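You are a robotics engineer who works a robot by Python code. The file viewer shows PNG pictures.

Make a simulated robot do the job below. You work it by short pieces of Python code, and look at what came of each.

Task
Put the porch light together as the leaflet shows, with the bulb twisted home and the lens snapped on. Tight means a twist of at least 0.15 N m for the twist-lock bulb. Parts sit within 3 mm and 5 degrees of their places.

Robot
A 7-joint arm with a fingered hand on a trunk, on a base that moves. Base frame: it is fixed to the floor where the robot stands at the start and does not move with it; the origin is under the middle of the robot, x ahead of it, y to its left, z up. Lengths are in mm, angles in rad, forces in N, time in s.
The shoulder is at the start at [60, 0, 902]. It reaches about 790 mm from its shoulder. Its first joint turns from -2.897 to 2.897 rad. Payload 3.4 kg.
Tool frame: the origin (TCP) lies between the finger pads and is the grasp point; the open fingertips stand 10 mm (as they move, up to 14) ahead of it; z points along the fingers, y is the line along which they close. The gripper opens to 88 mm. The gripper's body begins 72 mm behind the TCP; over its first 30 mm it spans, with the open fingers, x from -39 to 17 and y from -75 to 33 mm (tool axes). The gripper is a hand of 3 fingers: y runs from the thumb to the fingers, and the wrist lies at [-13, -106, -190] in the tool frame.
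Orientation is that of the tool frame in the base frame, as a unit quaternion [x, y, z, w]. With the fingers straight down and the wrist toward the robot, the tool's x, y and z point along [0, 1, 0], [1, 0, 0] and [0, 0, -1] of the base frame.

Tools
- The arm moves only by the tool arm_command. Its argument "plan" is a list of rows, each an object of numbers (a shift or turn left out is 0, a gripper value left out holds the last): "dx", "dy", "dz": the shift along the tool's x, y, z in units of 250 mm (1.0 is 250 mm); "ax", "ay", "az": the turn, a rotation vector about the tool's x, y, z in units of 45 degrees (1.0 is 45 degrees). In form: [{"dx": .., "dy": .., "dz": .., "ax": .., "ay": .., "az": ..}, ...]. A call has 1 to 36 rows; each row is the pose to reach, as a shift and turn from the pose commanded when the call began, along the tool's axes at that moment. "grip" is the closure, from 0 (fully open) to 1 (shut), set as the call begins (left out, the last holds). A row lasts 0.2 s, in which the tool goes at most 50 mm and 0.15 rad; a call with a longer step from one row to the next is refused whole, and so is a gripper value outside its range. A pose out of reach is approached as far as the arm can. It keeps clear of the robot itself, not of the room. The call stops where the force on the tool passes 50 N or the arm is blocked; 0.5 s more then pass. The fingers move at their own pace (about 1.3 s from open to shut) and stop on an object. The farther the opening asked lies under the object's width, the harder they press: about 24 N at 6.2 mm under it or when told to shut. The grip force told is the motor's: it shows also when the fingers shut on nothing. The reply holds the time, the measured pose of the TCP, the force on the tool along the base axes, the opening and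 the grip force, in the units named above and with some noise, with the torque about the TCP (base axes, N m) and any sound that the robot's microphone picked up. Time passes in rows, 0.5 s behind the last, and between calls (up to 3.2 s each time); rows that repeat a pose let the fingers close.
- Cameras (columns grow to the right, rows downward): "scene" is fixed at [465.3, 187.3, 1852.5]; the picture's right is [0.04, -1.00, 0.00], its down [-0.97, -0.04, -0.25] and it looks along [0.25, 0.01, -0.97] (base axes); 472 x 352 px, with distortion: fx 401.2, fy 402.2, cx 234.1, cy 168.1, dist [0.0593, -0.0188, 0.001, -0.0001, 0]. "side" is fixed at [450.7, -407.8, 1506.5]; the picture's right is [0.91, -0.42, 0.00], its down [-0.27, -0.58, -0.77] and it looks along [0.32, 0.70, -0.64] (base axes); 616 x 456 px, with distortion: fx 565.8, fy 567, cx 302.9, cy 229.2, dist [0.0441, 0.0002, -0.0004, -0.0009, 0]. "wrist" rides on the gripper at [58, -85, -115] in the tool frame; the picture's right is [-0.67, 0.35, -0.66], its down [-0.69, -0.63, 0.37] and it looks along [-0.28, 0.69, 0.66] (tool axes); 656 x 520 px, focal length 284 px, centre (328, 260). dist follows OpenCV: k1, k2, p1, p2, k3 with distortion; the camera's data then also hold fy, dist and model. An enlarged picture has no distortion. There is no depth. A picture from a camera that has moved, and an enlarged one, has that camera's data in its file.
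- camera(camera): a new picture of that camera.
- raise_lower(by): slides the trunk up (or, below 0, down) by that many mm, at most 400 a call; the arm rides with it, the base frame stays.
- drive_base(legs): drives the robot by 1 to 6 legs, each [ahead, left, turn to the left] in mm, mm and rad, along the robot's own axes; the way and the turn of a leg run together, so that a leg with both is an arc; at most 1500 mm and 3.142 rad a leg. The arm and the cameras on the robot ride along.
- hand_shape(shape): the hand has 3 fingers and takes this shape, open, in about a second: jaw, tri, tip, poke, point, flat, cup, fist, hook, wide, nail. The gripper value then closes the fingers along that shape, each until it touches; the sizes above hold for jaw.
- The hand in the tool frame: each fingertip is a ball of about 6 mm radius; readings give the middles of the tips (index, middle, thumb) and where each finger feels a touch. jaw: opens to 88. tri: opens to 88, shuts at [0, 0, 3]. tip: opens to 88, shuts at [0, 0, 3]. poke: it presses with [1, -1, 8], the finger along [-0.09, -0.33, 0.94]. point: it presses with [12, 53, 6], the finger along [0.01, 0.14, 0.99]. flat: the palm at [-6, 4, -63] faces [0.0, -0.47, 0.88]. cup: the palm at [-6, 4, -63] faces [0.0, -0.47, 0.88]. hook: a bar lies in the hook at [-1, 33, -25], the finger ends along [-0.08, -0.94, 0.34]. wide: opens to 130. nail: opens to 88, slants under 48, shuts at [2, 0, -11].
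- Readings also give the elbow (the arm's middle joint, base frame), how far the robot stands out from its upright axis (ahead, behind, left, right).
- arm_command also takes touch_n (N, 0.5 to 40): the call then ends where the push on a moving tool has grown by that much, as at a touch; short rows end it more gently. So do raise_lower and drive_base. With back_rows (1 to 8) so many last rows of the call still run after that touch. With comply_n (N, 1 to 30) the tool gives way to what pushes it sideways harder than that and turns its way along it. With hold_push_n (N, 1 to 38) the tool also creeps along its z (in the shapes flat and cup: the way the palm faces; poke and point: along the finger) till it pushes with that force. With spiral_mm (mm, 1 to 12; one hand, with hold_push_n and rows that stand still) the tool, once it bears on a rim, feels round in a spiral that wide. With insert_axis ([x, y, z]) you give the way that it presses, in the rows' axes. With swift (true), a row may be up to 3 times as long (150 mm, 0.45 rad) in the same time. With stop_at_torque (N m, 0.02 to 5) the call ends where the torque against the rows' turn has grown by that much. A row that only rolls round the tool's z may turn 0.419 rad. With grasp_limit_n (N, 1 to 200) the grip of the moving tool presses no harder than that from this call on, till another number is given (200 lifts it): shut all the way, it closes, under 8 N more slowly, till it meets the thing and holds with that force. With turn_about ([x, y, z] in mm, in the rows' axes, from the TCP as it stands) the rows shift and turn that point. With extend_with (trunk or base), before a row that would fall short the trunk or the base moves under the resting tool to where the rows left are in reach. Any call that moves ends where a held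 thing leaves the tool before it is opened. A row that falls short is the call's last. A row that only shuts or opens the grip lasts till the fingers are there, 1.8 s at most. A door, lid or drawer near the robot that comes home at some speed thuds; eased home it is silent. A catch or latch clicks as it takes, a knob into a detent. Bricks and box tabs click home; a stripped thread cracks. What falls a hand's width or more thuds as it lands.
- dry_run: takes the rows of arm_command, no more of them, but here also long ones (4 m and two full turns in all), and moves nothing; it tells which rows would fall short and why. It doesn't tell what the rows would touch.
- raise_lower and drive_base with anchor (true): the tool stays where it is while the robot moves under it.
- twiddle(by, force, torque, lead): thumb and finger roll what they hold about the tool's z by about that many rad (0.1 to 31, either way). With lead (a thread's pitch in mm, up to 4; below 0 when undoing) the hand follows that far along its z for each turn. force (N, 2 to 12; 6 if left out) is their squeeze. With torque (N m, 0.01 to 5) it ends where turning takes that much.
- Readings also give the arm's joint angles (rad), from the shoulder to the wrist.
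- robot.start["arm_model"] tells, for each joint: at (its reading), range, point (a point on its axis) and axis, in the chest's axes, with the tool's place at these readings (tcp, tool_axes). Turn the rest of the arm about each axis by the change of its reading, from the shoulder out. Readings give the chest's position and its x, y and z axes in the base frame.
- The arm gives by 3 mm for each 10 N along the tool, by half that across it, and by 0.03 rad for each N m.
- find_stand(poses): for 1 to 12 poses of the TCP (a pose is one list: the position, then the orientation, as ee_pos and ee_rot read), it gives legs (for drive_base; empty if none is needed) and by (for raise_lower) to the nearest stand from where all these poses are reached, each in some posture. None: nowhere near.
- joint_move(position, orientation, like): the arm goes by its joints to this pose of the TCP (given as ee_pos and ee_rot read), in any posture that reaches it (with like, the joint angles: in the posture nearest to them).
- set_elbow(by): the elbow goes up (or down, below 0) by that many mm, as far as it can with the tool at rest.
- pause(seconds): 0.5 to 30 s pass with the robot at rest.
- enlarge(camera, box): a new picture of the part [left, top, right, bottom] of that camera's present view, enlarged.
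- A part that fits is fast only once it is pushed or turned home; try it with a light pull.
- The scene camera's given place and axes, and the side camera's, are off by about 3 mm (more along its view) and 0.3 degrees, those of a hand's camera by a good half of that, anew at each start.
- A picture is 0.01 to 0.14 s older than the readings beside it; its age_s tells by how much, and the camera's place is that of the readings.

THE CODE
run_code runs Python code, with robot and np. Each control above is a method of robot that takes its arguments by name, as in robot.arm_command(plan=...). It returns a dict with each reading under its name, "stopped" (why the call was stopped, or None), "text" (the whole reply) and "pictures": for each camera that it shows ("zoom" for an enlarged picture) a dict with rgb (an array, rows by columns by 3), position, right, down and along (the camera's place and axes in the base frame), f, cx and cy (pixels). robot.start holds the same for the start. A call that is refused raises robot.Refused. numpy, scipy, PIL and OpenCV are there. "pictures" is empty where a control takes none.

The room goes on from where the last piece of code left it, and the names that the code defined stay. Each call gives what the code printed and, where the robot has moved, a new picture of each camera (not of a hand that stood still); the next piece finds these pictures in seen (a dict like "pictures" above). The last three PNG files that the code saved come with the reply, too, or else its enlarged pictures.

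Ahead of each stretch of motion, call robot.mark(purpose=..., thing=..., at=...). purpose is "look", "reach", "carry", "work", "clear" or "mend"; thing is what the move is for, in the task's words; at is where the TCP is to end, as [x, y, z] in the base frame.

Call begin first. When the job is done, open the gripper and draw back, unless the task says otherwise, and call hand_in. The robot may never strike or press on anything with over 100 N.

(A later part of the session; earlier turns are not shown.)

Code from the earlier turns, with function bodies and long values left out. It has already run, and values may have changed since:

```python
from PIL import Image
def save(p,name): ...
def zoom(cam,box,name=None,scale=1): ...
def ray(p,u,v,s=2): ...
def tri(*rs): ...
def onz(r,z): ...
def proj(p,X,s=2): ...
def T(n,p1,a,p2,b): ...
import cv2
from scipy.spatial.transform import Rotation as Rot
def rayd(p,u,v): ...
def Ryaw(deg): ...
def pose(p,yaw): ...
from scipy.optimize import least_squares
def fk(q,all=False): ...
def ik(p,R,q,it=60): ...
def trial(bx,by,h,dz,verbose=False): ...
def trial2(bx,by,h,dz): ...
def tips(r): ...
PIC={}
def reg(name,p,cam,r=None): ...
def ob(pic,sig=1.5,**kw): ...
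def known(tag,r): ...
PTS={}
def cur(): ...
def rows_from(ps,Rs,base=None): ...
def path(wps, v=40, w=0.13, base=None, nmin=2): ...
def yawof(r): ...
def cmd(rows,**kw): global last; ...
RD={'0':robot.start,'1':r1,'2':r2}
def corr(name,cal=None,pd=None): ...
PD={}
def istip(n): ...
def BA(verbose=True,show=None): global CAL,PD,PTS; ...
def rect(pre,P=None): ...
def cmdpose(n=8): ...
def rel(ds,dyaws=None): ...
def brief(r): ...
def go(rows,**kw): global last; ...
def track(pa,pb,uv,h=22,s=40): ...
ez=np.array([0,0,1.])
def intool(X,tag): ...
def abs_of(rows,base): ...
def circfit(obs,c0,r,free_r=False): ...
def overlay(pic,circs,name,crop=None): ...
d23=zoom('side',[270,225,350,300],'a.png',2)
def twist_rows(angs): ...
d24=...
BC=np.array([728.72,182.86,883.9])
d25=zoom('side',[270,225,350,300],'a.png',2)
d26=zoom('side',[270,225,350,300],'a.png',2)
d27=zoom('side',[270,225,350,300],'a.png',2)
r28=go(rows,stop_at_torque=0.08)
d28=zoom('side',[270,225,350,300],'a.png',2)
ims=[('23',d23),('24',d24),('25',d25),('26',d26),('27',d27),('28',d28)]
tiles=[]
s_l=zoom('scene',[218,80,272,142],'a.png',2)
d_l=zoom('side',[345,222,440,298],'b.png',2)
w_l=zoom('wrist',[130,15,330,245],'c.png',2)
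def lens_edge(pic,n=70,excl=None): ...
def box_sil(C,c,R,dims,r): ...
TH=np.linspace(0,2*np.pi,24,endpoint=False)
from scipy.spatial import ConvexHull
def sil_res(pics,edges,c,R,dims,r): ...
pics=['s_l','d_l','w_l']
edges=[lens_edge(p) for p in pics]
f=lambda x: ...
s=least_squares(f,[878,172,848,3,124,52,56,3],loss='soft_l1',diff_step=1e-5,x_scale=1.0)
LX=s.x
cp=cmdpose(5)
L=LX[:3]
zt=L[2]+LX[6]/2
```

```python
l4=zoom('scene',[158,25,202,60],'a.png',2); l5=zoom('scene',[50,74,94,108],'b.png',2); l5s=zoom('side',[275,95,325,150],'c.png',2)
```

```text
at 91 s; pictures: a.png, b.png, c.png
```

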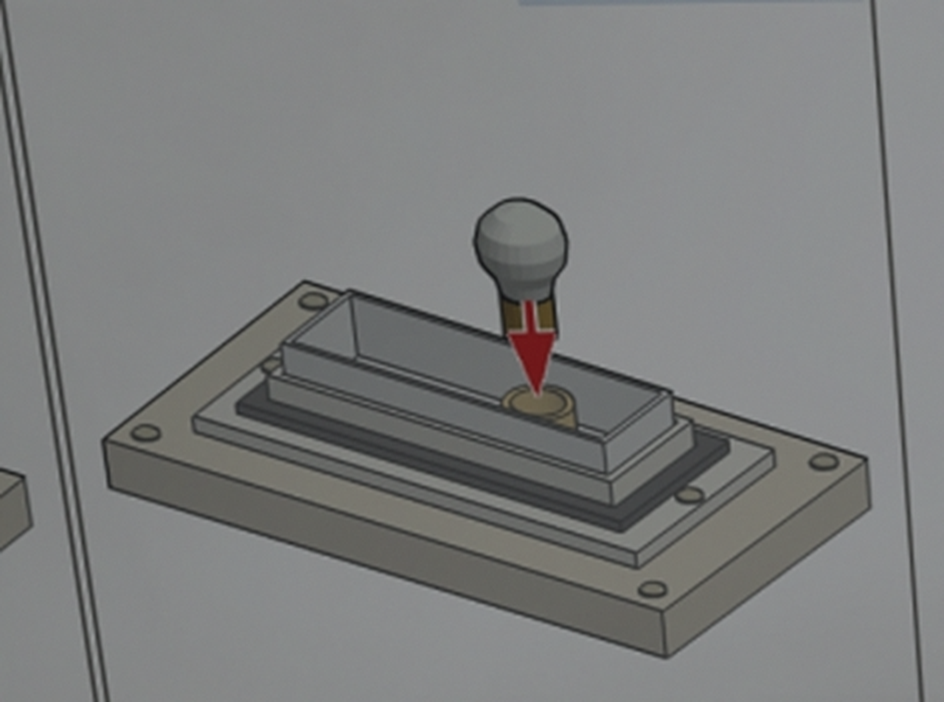

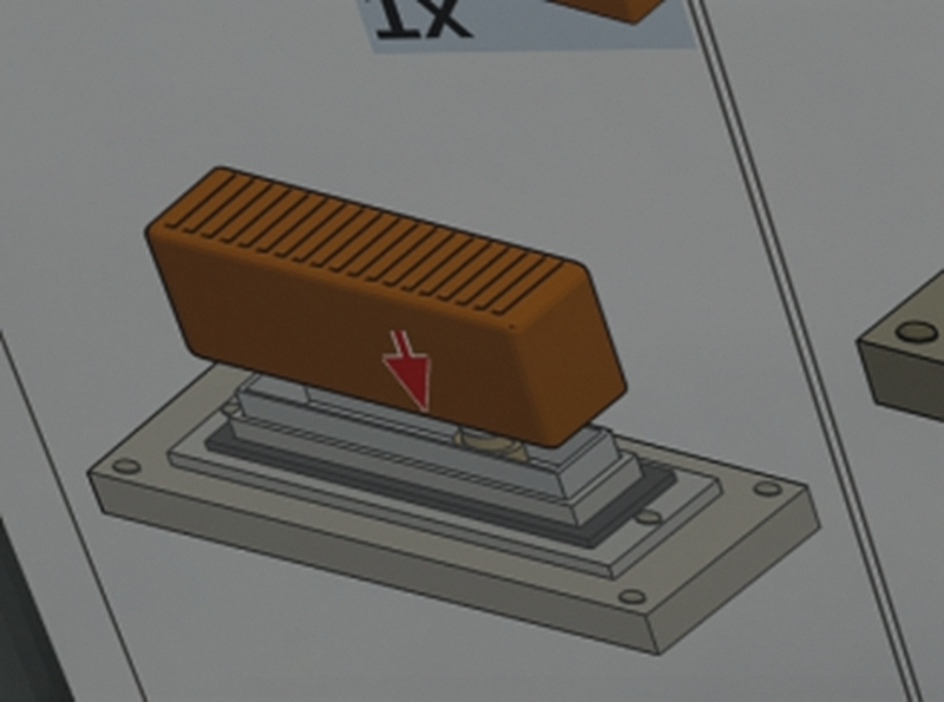

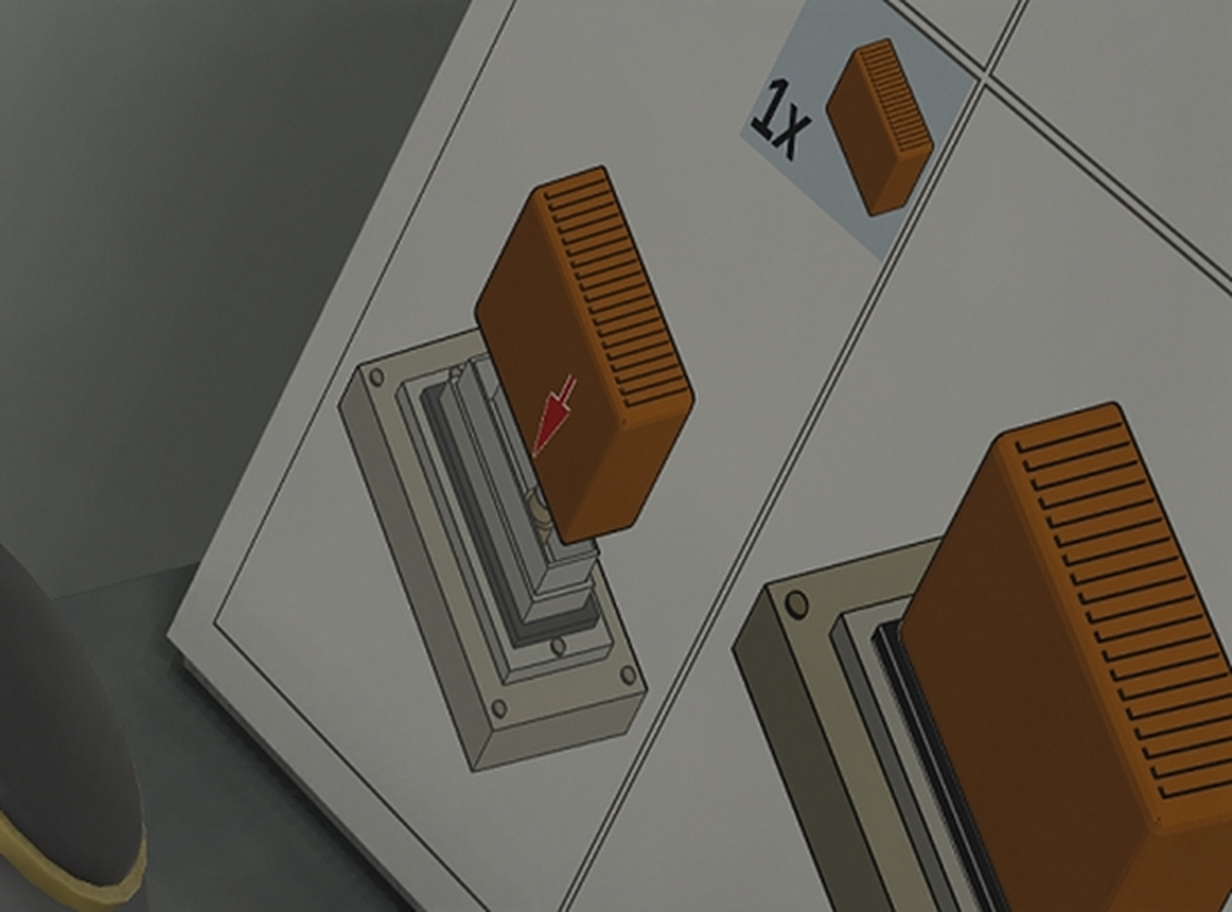

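```python
# local coords: x toward far side, y toward left, z above board top
z0=837.7
P3=np.array([[-46,86,0.7],[-46,-86,0.7],[46,-86,0.7],[0,-70,6.2],[-18,54,866.5-z0],[-18,-54,866.5-z0],[-21.4,-57.5,855.6-z0],[-54,-94,0],[-54,-94,-18],[-54,94,0],[-54,94,-18],[54,-94,0],[54,-94,-18]],float)
U5=np.array([[126,466],[632,596],[767,488],[649,517],[238,391],[557,474],[572,503],[646,615],[659,655],[88,473],[105,512],[807,486],[820,525]],float)
def dlt(P3,U):
    A=np.c_[P3,np.ones(len(P3))];M0=np.linalg.lstsq(A,U,rcond=None)[0].T
    def pr(x,P):
        A=np.c_[P,np.ones(len(P))];q=A@x[:8].reshape(2,4).T;return q/(1+P@x[8:]*1e-3)[:,None]
    s=least_squares(lambda x:np.r_[(pr(x,P3)-U).ravel(),x[8:]*2],np.r_[M0.ravel(),0,0,0]);print('rms',np.sqrt(np.mean(s.fun**2)));return lambda P:pr(s.x,np.array(P,float))
pr=dlt(P3,U5)
im=cv2.resize(np.asarray(l5['rgb']).astype('uint8'),None,fx=2,fy=2,interpolation=cv2.INTER_CUBIC)[390:490,420:560]
im=cv2.convertScaleAbs(cv2.resize(im,None,fx=7,fy=7,interpolation=cv2.INTER_CUBIC),alpha=2.0,beta=-70);im2=im.copy()
t=np.linspace(0,2*np.pi,50)
for rr,z,col in [(10.4,861-z0,(0,255,255)),(7.4,861-z0,(0,255,0)),(7.4,883.8-16.5-z0,(255,0,0))]:
    for u in pr(np.c_[rr*np.cos(t),-20+rr*np.sin(t),z+0*t]): cv2.circle(im2,(int((u[0]-420+.5)*7),int((u[1]-390+.5)*7)),3,col,-1)
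Image.fromarray(np.vstack([im,im2])).save('a.png')
print('real cap edge z',tri(ray(corr('d25'),594,633),(np.array([728.72,182.86,0])+7.2*np.array([-0.426,-0.905,0]),ez)))
```

```text
rms 1.0718009076214856
real cap edge z (array([725.69, 176.33, 866.53]), [np.float64(0.04216959392647481), np.float64(0.0421695939266765)])
at 91 s; pictures: a.png
```

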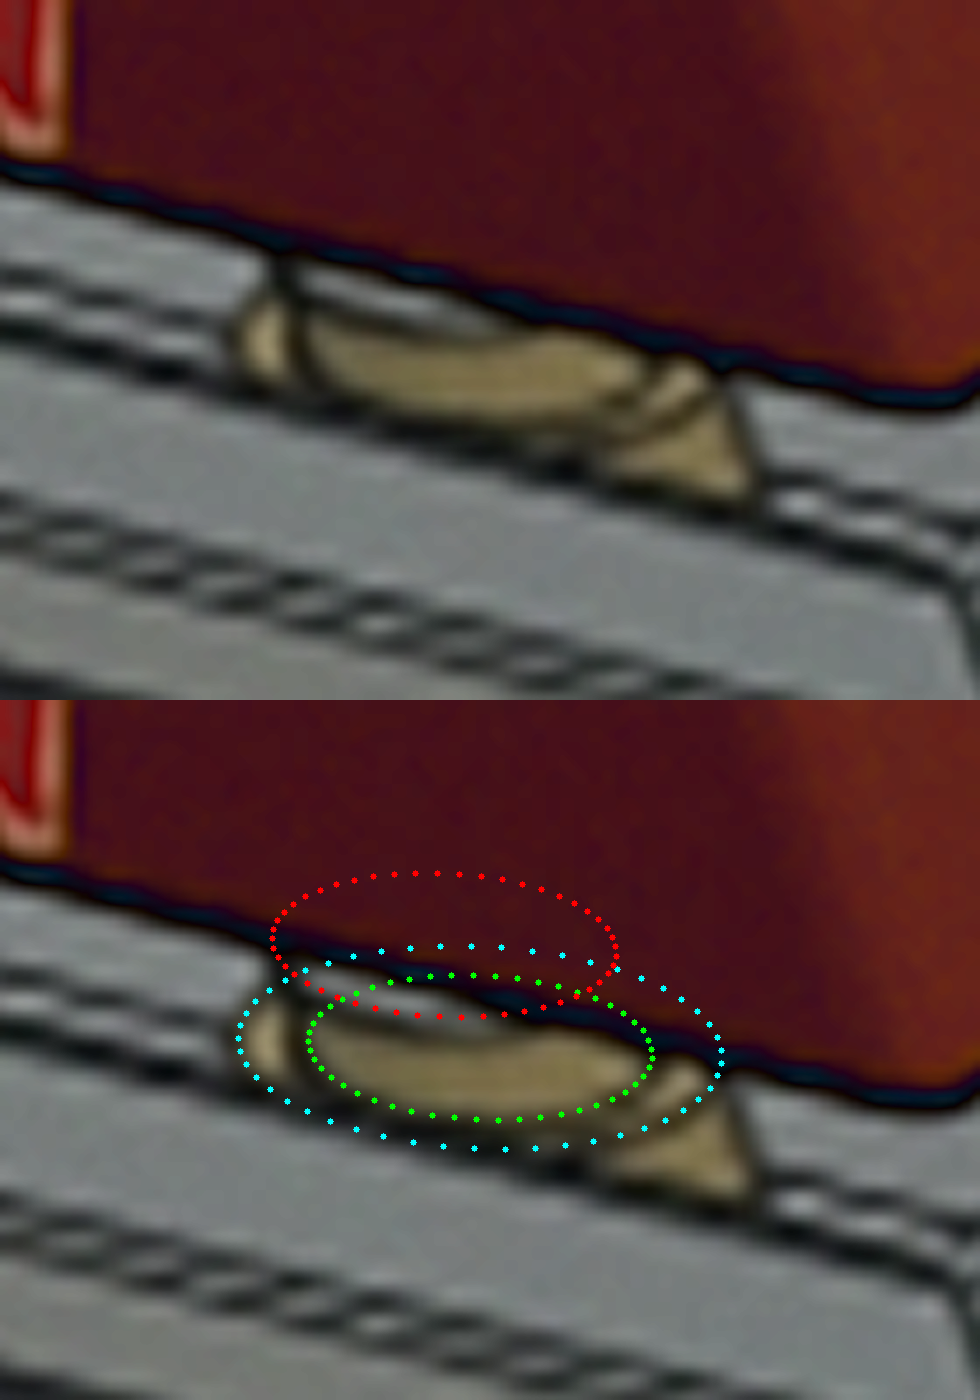

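```python
robot.mark(purpose='clear',thing='bulb',at=[733,184,912])
p0,R0=cp
xa=R0.apply([1,0,0]);ya=R0.apply([0,1,0])
Lc=np.array([878.7,171.3,874.6])
pre=[p0+2*xa+2*ya+[0,0,2],p0+4*xa+2*ya+[0,0,8],p0+4*xa+2*ya+[0,0,17],p0+4*xa+2*ya+[0,0,27]]
r=go(rows_from(pre,[R0]*4,cp),grip=0.2)
robot.mark(purpose='reach',thing='lens',at=[879,171,865])
cp=cmdpose(4)
rows=path([((800,178,925),Ryaw(15)),((872,172,915),Ryaw(85)),((Lc[0],Lc[1],893),Ryaw(93.1))],v=30,w=0.14,base=cp)
t=robot.dry_run(plan=rows)['text'];print(len(rows),t)
if 'every row is in reach' in t and not r['stopped']:
    r29=go(rows);print(r29['fingertips'],r29['joint angles'])
    w29=zoom('wrist',[150,130,420,450],'b.png',2);s29=zoom('scene',[185,80,290,195],'a.png',2);d29=zoom('side',[250,225,365,315],'c.png',2)
```

```text
92.7 [733.2, 184.5, 912.1] yaw (np.float64(-55.70245398544383), array([ 0.36, -0.01])) F [0.5, -0.1, -0.9] None T [0.0, 0.0, 0.04] w 71.9 0.0 None None []
commanded [734.72 184.04 912.42] measured [733.2, 184.5, 912.1] rot diff deg [ 0.55  0.81 -0.19]
20 every row is in reach
fingertips at the last pose, as now bent (base frame): [[872.0, 212.0, 888.0], [887.0, 212.0, 889.0], [881.0, 129.0, 889.0]]
97.3 [878.7, 170.0, 892.0] yaw (np.float64(92.7496008870546), array([-0.57, -0.01])) F [-0.1, 0.3, 0.7] None T [0.02, -0.01, 0.06] w 70.9 0.1 None None []
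[[5.5, 41.2, 3.8], [-10.5, 41.2, 3.2], [-0.1, -42.0, 3.2]] [0.63, 1.307, 1.841, 1.349, -0.89, 1.436, -0.784]
at 97 s; pictures: scene, wrist, side, b.png, a.png, c.png
```

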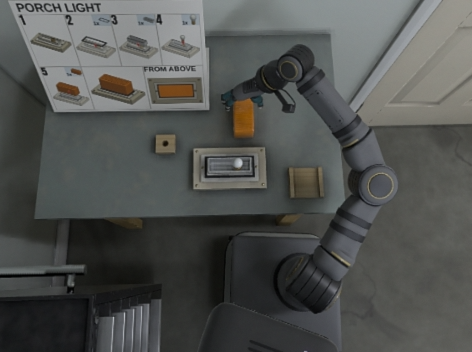

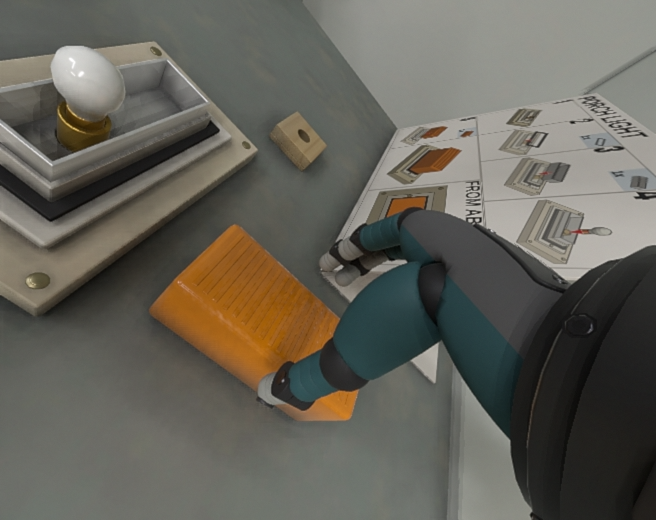

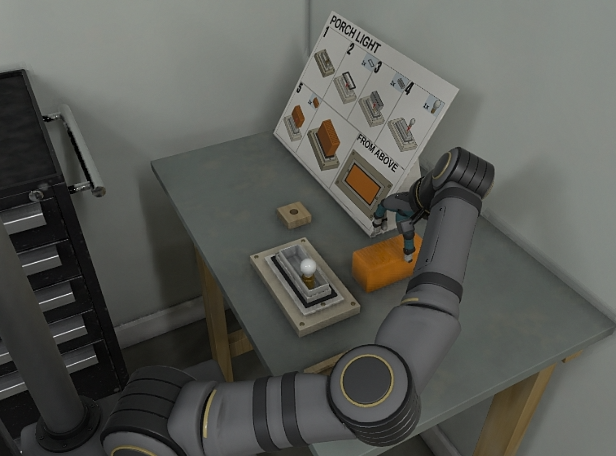

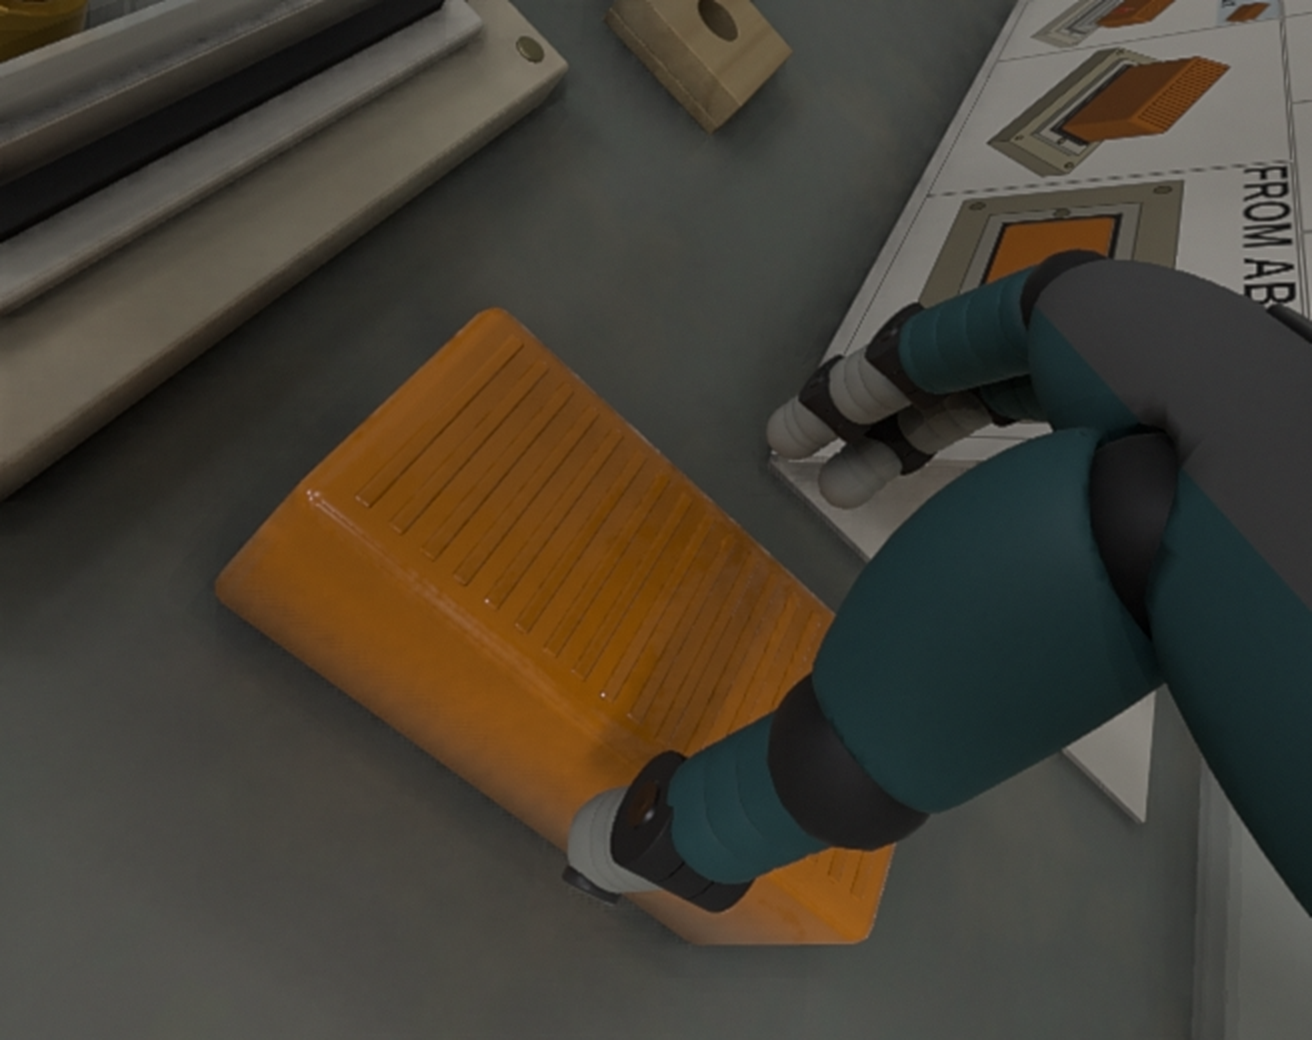

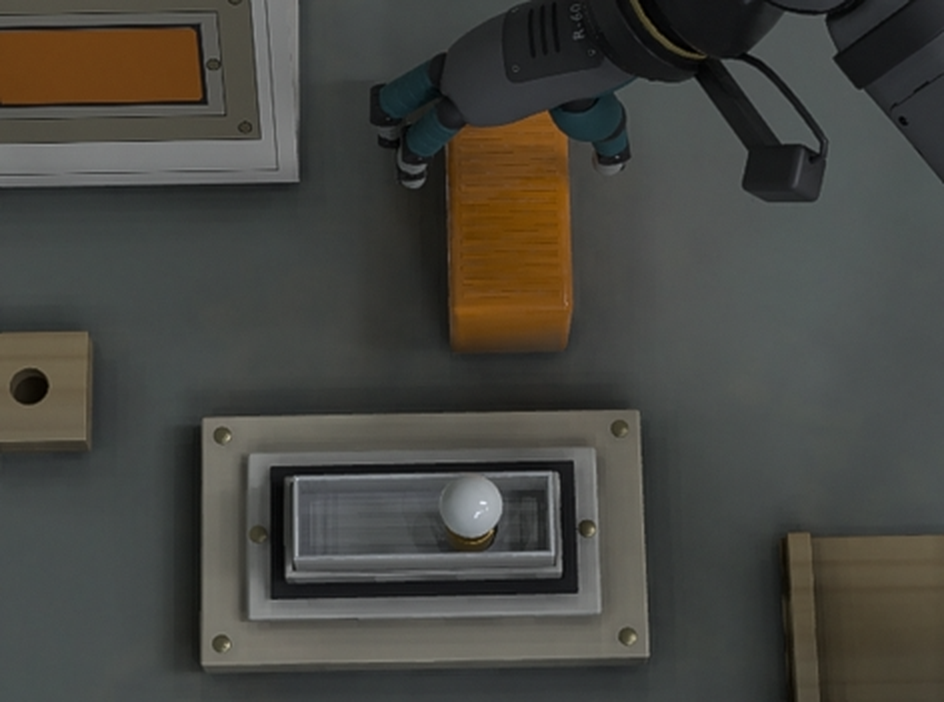

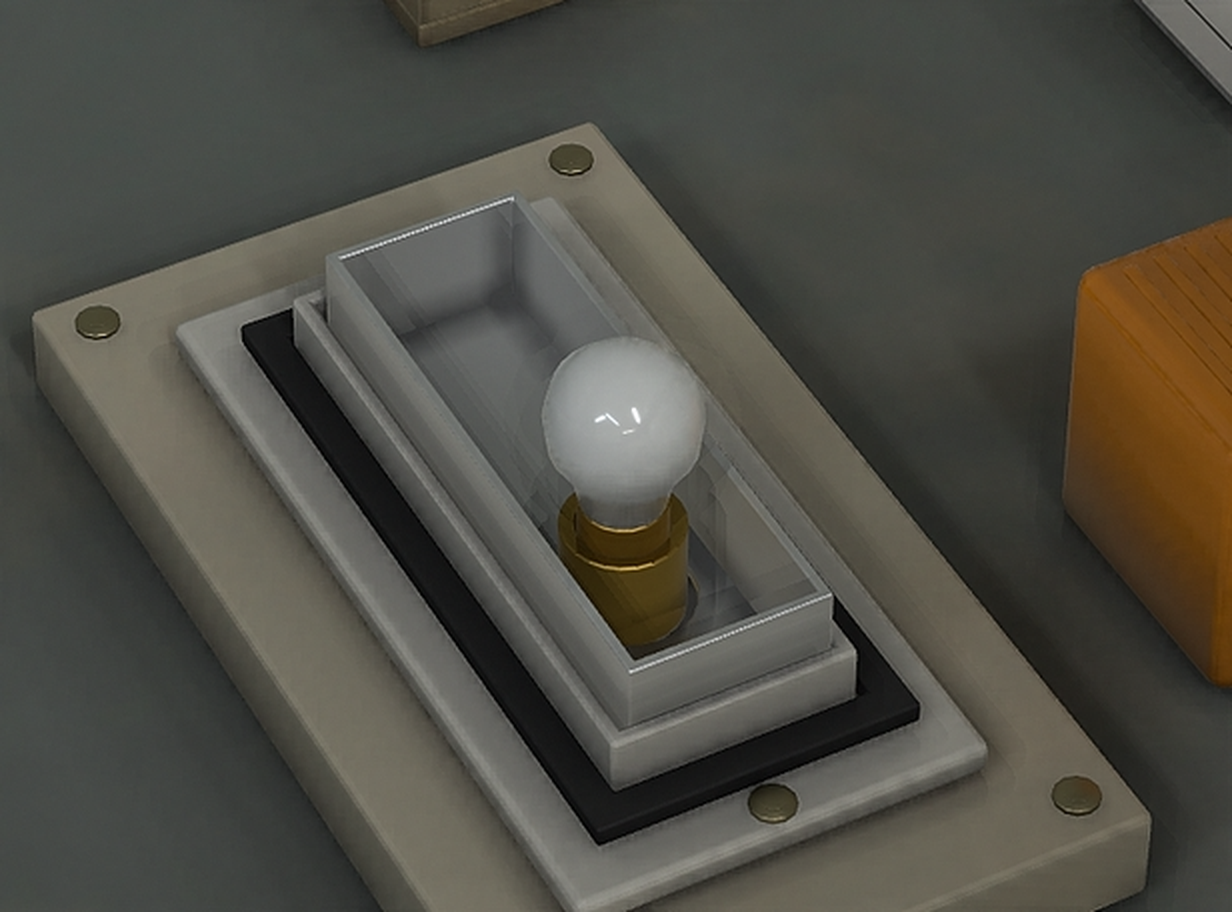

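```python
def capedge():
    p=zoom('side',[270,225,350,300],'a.png',0.5);g=np.asarray(p['rgb']).astype(float);y=g[...,0]-g[...,2]
    col=y[305:325,290:302].mean(1);d=np.diff(col);i=d.argmax();w=np.clip(d[i-2:i+3],0,None);return round(305+(np.arange(i-2,i+3)*w).sum()/w.sum(),2)
print('cap edge',capedge(),'elbow',r29['elbow'])
RD['29']=r29;reg('w29',w29,'wrist','29');reg('s29',s29,'scene');reg('d29',d29,'side')
ob('s_l',2,lNL=(370,548),lNR=(549,545),lFL=(360,110),lFR=(537,107));ob('d_l',2,lNL=(203,355),lNR=(363,535),lFL=(841,120),lFR=(1012,286))
ob('w_l',3,lNL=(697,751),lNR=(929,761),lFL=(418,80),lFR=(677,184))
ob('w29',3,lNL=(518,341),lNR=(361,502),sFL=(530,49),kFL=(793,51))
ob('w24b',3,sFL=(45,474),sL=(376,798),sFR=(1091,198),xNL=(664,851),xFL=(546,526))
BA(verbose=False);Lc=rect('l');print(PD['29'],PD['28']);W=rect('w');Sc=rect('s')
def lens_edge(pic,n=70,excl=None,th=0.2):
    I=np.asarray(PIC[pic][0]['rgb']).astype(float)
    sat=(I[...,0]-I[...,2])/(I[...,0]+I[...,2]+8)
    sat=cv2.resize(cv2.GaussianBlur(sat,(0,0),0.6),None,fx=2,fy=2,interpolation=cv2.INTER_LINEAR)
    m=(sat>th).astype('uint8');m=cv2.morphologyEx(m,cv2.MORPH_OPEN,np.ones((5,5)))
    cs,_=cv2.findContours(m,cv2.RETR_EXTERNAL,cv2.CHAIN_APPROX_NONE);c=max(cs,key=cv2.contourArea)[:,0,:].astype(float)
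    c=c[(c[:,0]>3)&(c[:,1]>3)&(c[:,0]<m.shape[1]-4)&(c[:,1]<m.shape[0]-4)]
    if excl is not None: c=c[~excl(c)]
    return c[np.linspace(0,len(c)-1,n).astype(int)]
pics=['s_l','d_l','w_l','w29'];edges=[lens_edge(p,th=0.15) for p in pics[:3]]+[lens_edge('w29',th=0.15,excl=lambda c:(c[:,0]>555)&(c[:,1]>590)&(c[:,1]<925))]
s=least_squares(f,LX,loss='cauchy',f_scale=1.5,diff_step=1e-5,x_scale=1.0);LX=s.x;print(LX,np.median(np.abs(s.fun)),'top',LX[2]+LX[6]/2,'bottom',LX[2]-LX[6]/2)
cp=cmdpose(5)
```

```text
cap edge 316.09 elbow [668.4, -120.4, 978.1]
l c [878.9  171.25 874.72] L [-1.91 41.01 -0.11] 41.05 W [108.1    5.68   0.39] 108.25 yaw 2.67 3.01
[-0.78  1.04  0.54  0.25  0.22  0.07] [-1.43 -0.13 -0.56 -0.2   0.04  0.08]
w c [727.92 202.56 855.32] L [ -6.2  114.93  -0.52] 115.1 W [42.81  1.91  0.52] 42.86 yaw 3.09 2.56
s c [728.   202.73 837.27] L [ -9.29 171.88   0.16] 172.13 W [92.12  4.97 -0.18] 92.26 yaw 3.09 3.09
[878.83 171.31 846.56   3.07 125.13  53.46  57.14   5.76] 0.7376619399912059 top 875.1362531099711 bottom 817.9923883031046
commanded [878.72 170.82 892.09] measured [878.7, 170.0, 892.0] rot diff deg [ 0.02 -0.43  0.08]
at 97 s; pictures: scene, wrist, side, a.png
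```

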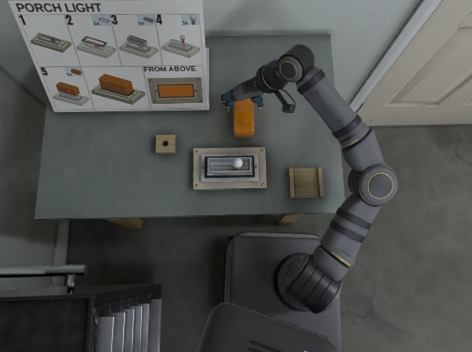

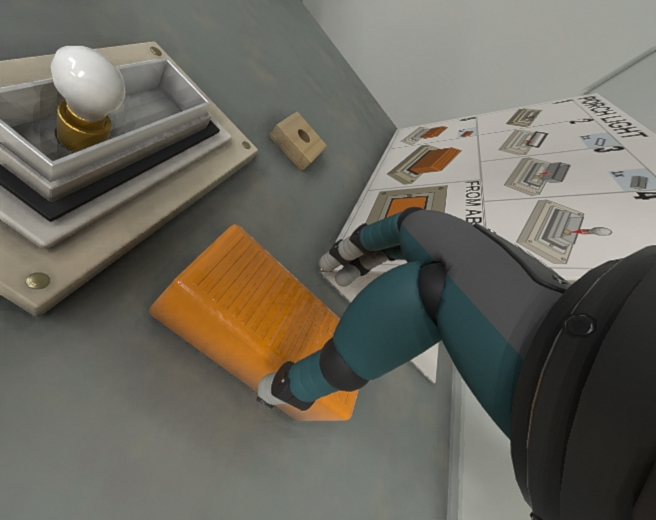

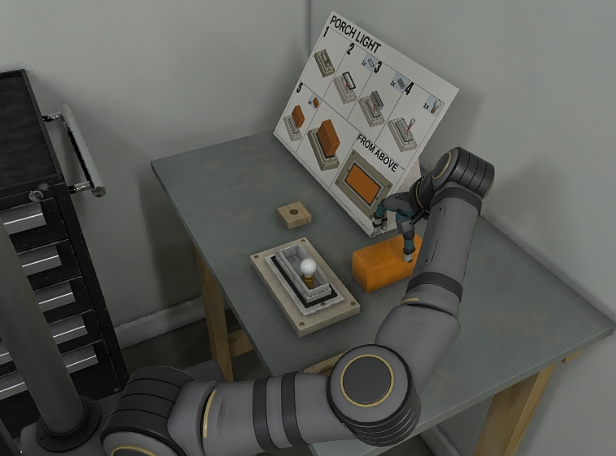

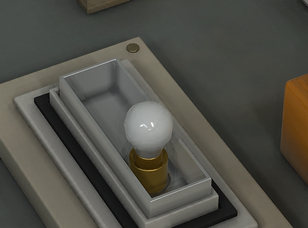

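```python
r=go(path([((878.3,171.3,863.0),Ryaw(93.3))],v=8,base=cp),grip=0.26,touch_n=4)
if not r['stopped']:
    r30=go([{}],grip=0.55,grasp_limit_n=7);print(r30['fingertips'],r30['elbow'])
    w30=zoom('wrist',[150,130,420,450],'b.png',2)
```

```text
99.2 [877.2, 169.5, 863.2] yaw (np.float64(93.2077287458516), array([ 0.  , -0.11])) F [0.4, 0.9, -0.6] None T [-0.01, 0.02, 0.0] w 64.7 0.0 None None []
100.4 [877.0, 169.8, 863.3] yaw (np.float64(93.20783986468854), array([-0.11, -0.12])) F [1.0, 0.0, -0.3] [0.07, 0.2, 0.37] T [0.02, 0.0, 0.03] w 48.0 6.7 [[4.9, 27.1, 3.5], [-9.4, 25.7, 3.0], [-0.7, -24.9, 2.6]] None []
[[4.9, 31.4, 4.2], [-9.3, 31.1, 2.2], [0.1, -30.1, 2.9]] [667.3, -126.9, 960.8]
at 100 s; pictures: scene, wrist, side, b.png
```

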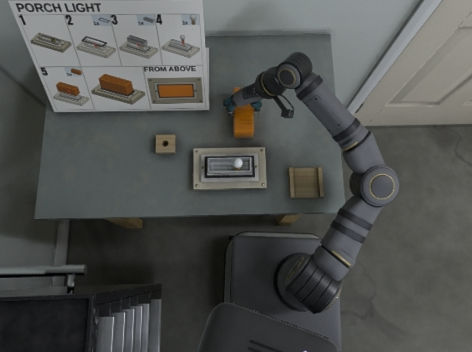

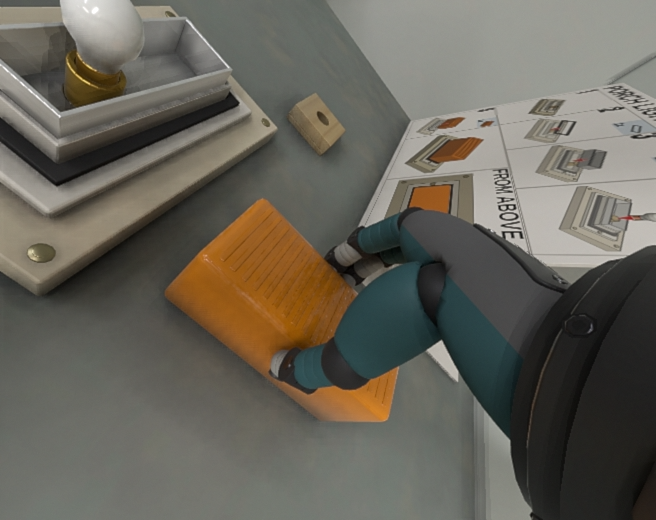

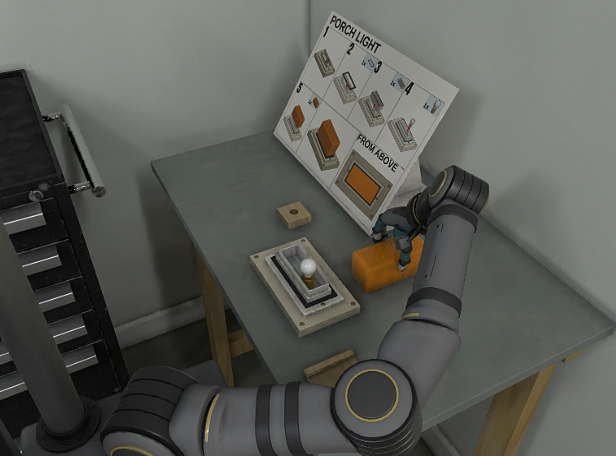

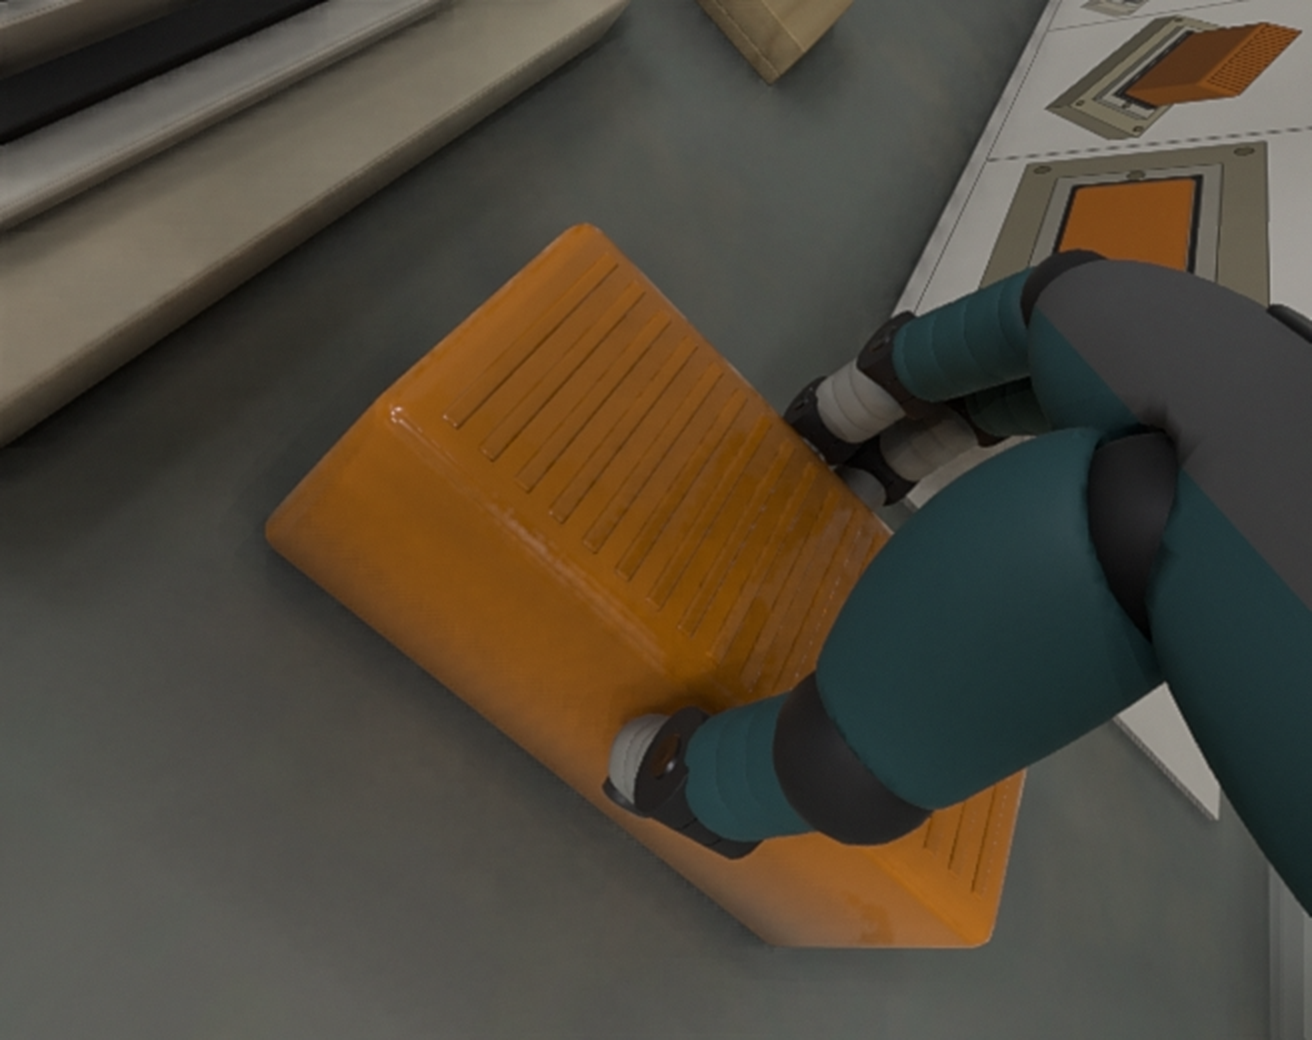

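```python
cp=cmdpose(5);p0=cp[0]
T0=np.array([726.9,204.4,916])
rows=path([((p0[0]-2,p0[1],895),Ryaw(92)),((850,178,945),Ryaw(68)),((790,194,962),Ryaw(32)),((733,203.5,960),Ryaw(5)),((T0[0],T0[1],945),Ryaw(3.1)),(T0,Ryaw(3.1))],v=24,w=0.13,base=cp)
P_,R_=abs_of(rows,cp)
for p,R in zip(P_,R_):
    # clearance of the lens's lower edge to the bulb
    b=R.inv().apply(BC-p)-[-2,1,0];print(p.round(0),'bulb in lens frame',b.round(0),'bottom z',round(p[2]-44))
t=robot.dry_run(plan=rows)['text'];print(len(rows),t)
```

```text
commanded [878.2  171.38 862.82] measured [877.0, 169.8, 863.3] rot diff deg [0.09 0.5  0.12]
[878. 171. 871.] bulb in lens frame [151.  19. -13.] bottom z 827
[877. 171. 889.] bulb in lens frame [150.  17.   5.] bottom z 845
[874. 172. 906.] bulb in lens frame [147.  11.  22.] bottom z 862
[868. 173. 922.] bulb in lens frame [141.  -6.  38.] bottom z 878
[860. 175. 935.] bulb in lens frame [131. -25.  52.] bottom z 891
[851. 178. 944.] bulb in lens frame [118. -41.  60.] bottom z 900
[842. 180. 949.] bulb in lens frame [104. -51.  65.] bottom z 905
[832. 183. 954.] bulb in lens frame [ 88. -59.  70.] bottom z 910
[822. 186. 957.] bulb in lens frame [ 71. -64.  73.] bottom z 913
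[811. 189. 960.] bulb in lens frame [ 53. -65.  76.] bottom z 916
[799. 192. 962.] bulb in lens frame [ 37. -63.  78.] bottom z 918
[787. 195. 962.] bulb in lens frame [ 21. -57.  78.] bottom z 918
[773. 197. 962.] bulb in lens frame [  6. -47.  78.] bottom z 918
[758. 200. 962.] bulb in lens frame [ -6. -34.  78.] bottom z 918
[744. 202. 961.] bulb in lens frame [-14. -19.  77.] bottom z 917
[733. 204. 960.] bulb in lens frame [-18.  -7.  76.] bottom z 916
[727. 204. 940.] bulb in lens frame [-20.  -0.  56.] bottom z 896
[727. 204. 923.] bulb in lens frame [-20.  -0.  39.] bottom z 879
[727. 204. 916.] bulb in lens frame [-20.  -0.  32.] bottom z 872
19 every row is in reach
fingertips at the last pose, as now bent (base frame): [[757.0, 210.0, 912.0], [758.0, 196.0, 913.0], [697.0, 202.0, 913.0]]
at 100 s; pictures: scene, wrist, side
```

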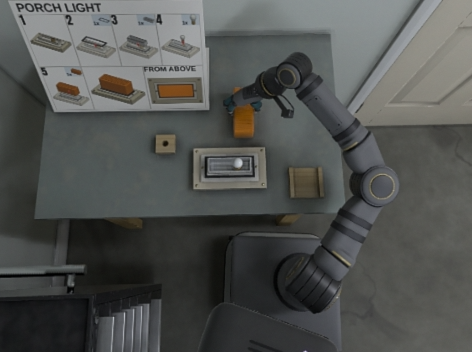

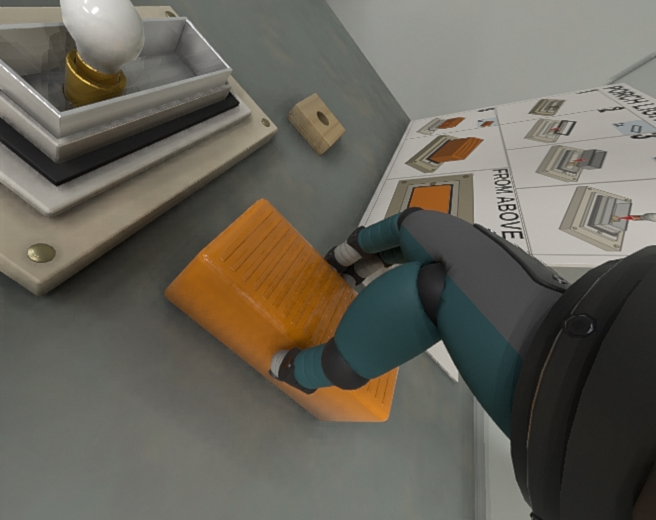

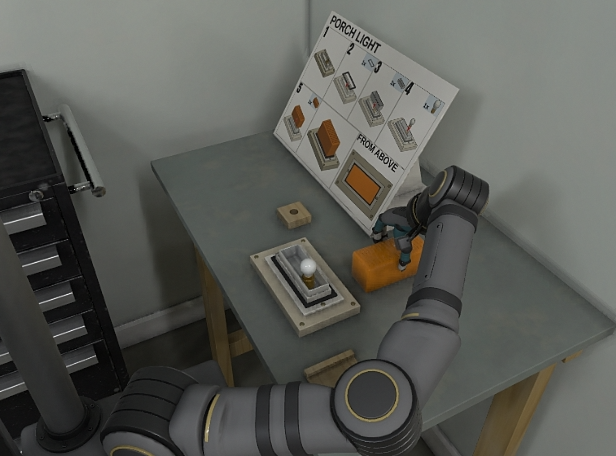

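```python
P2=P_[:16]+[np.array([T0[0]+d,T0[1],z]) for d,z in [(1,956),(0,948),(0,938),(0,928),(0,921),(0,917),(0,916)]]
R2=R_[:16]+[Ryaw(3.1)]*7
robot.mark(purpose='carry',thing='lens',at=[727,204,891])
r31=go(rows_from(P2,R2,cp));print(r31['fingertips'],r31['elbow'])
d31=zoom('side',[250,215,365,315],'a.png',2); w31=zoom('wrist',[110,160,420,470],'b.png',2); s31=zoom('scene',[188,135,272,198],'c.png',2)
```

```text
105.4 [727.5, 203.3, 916.4] yaw (np.float64(3.7265507988385407), array([-0.01,  0.16])) F [-0.4, -0.9, -1.2] None T [0.02, -0.01, -0.04] w 48.2 7.0 [[4.1, 27.0, 3.9], [-9.5, 26.0, 2.6], [0.4, -25.6, 2.5]] None []
[[4.9, 31.4, 4.2], [-9.3, 31.1, 2.2], [0.1, -30.1, 2.9]] [510.6, -107.1, 1133.4]
at 105 s; pictures: scene, wrist, side, a.png, b.png, c.png
```

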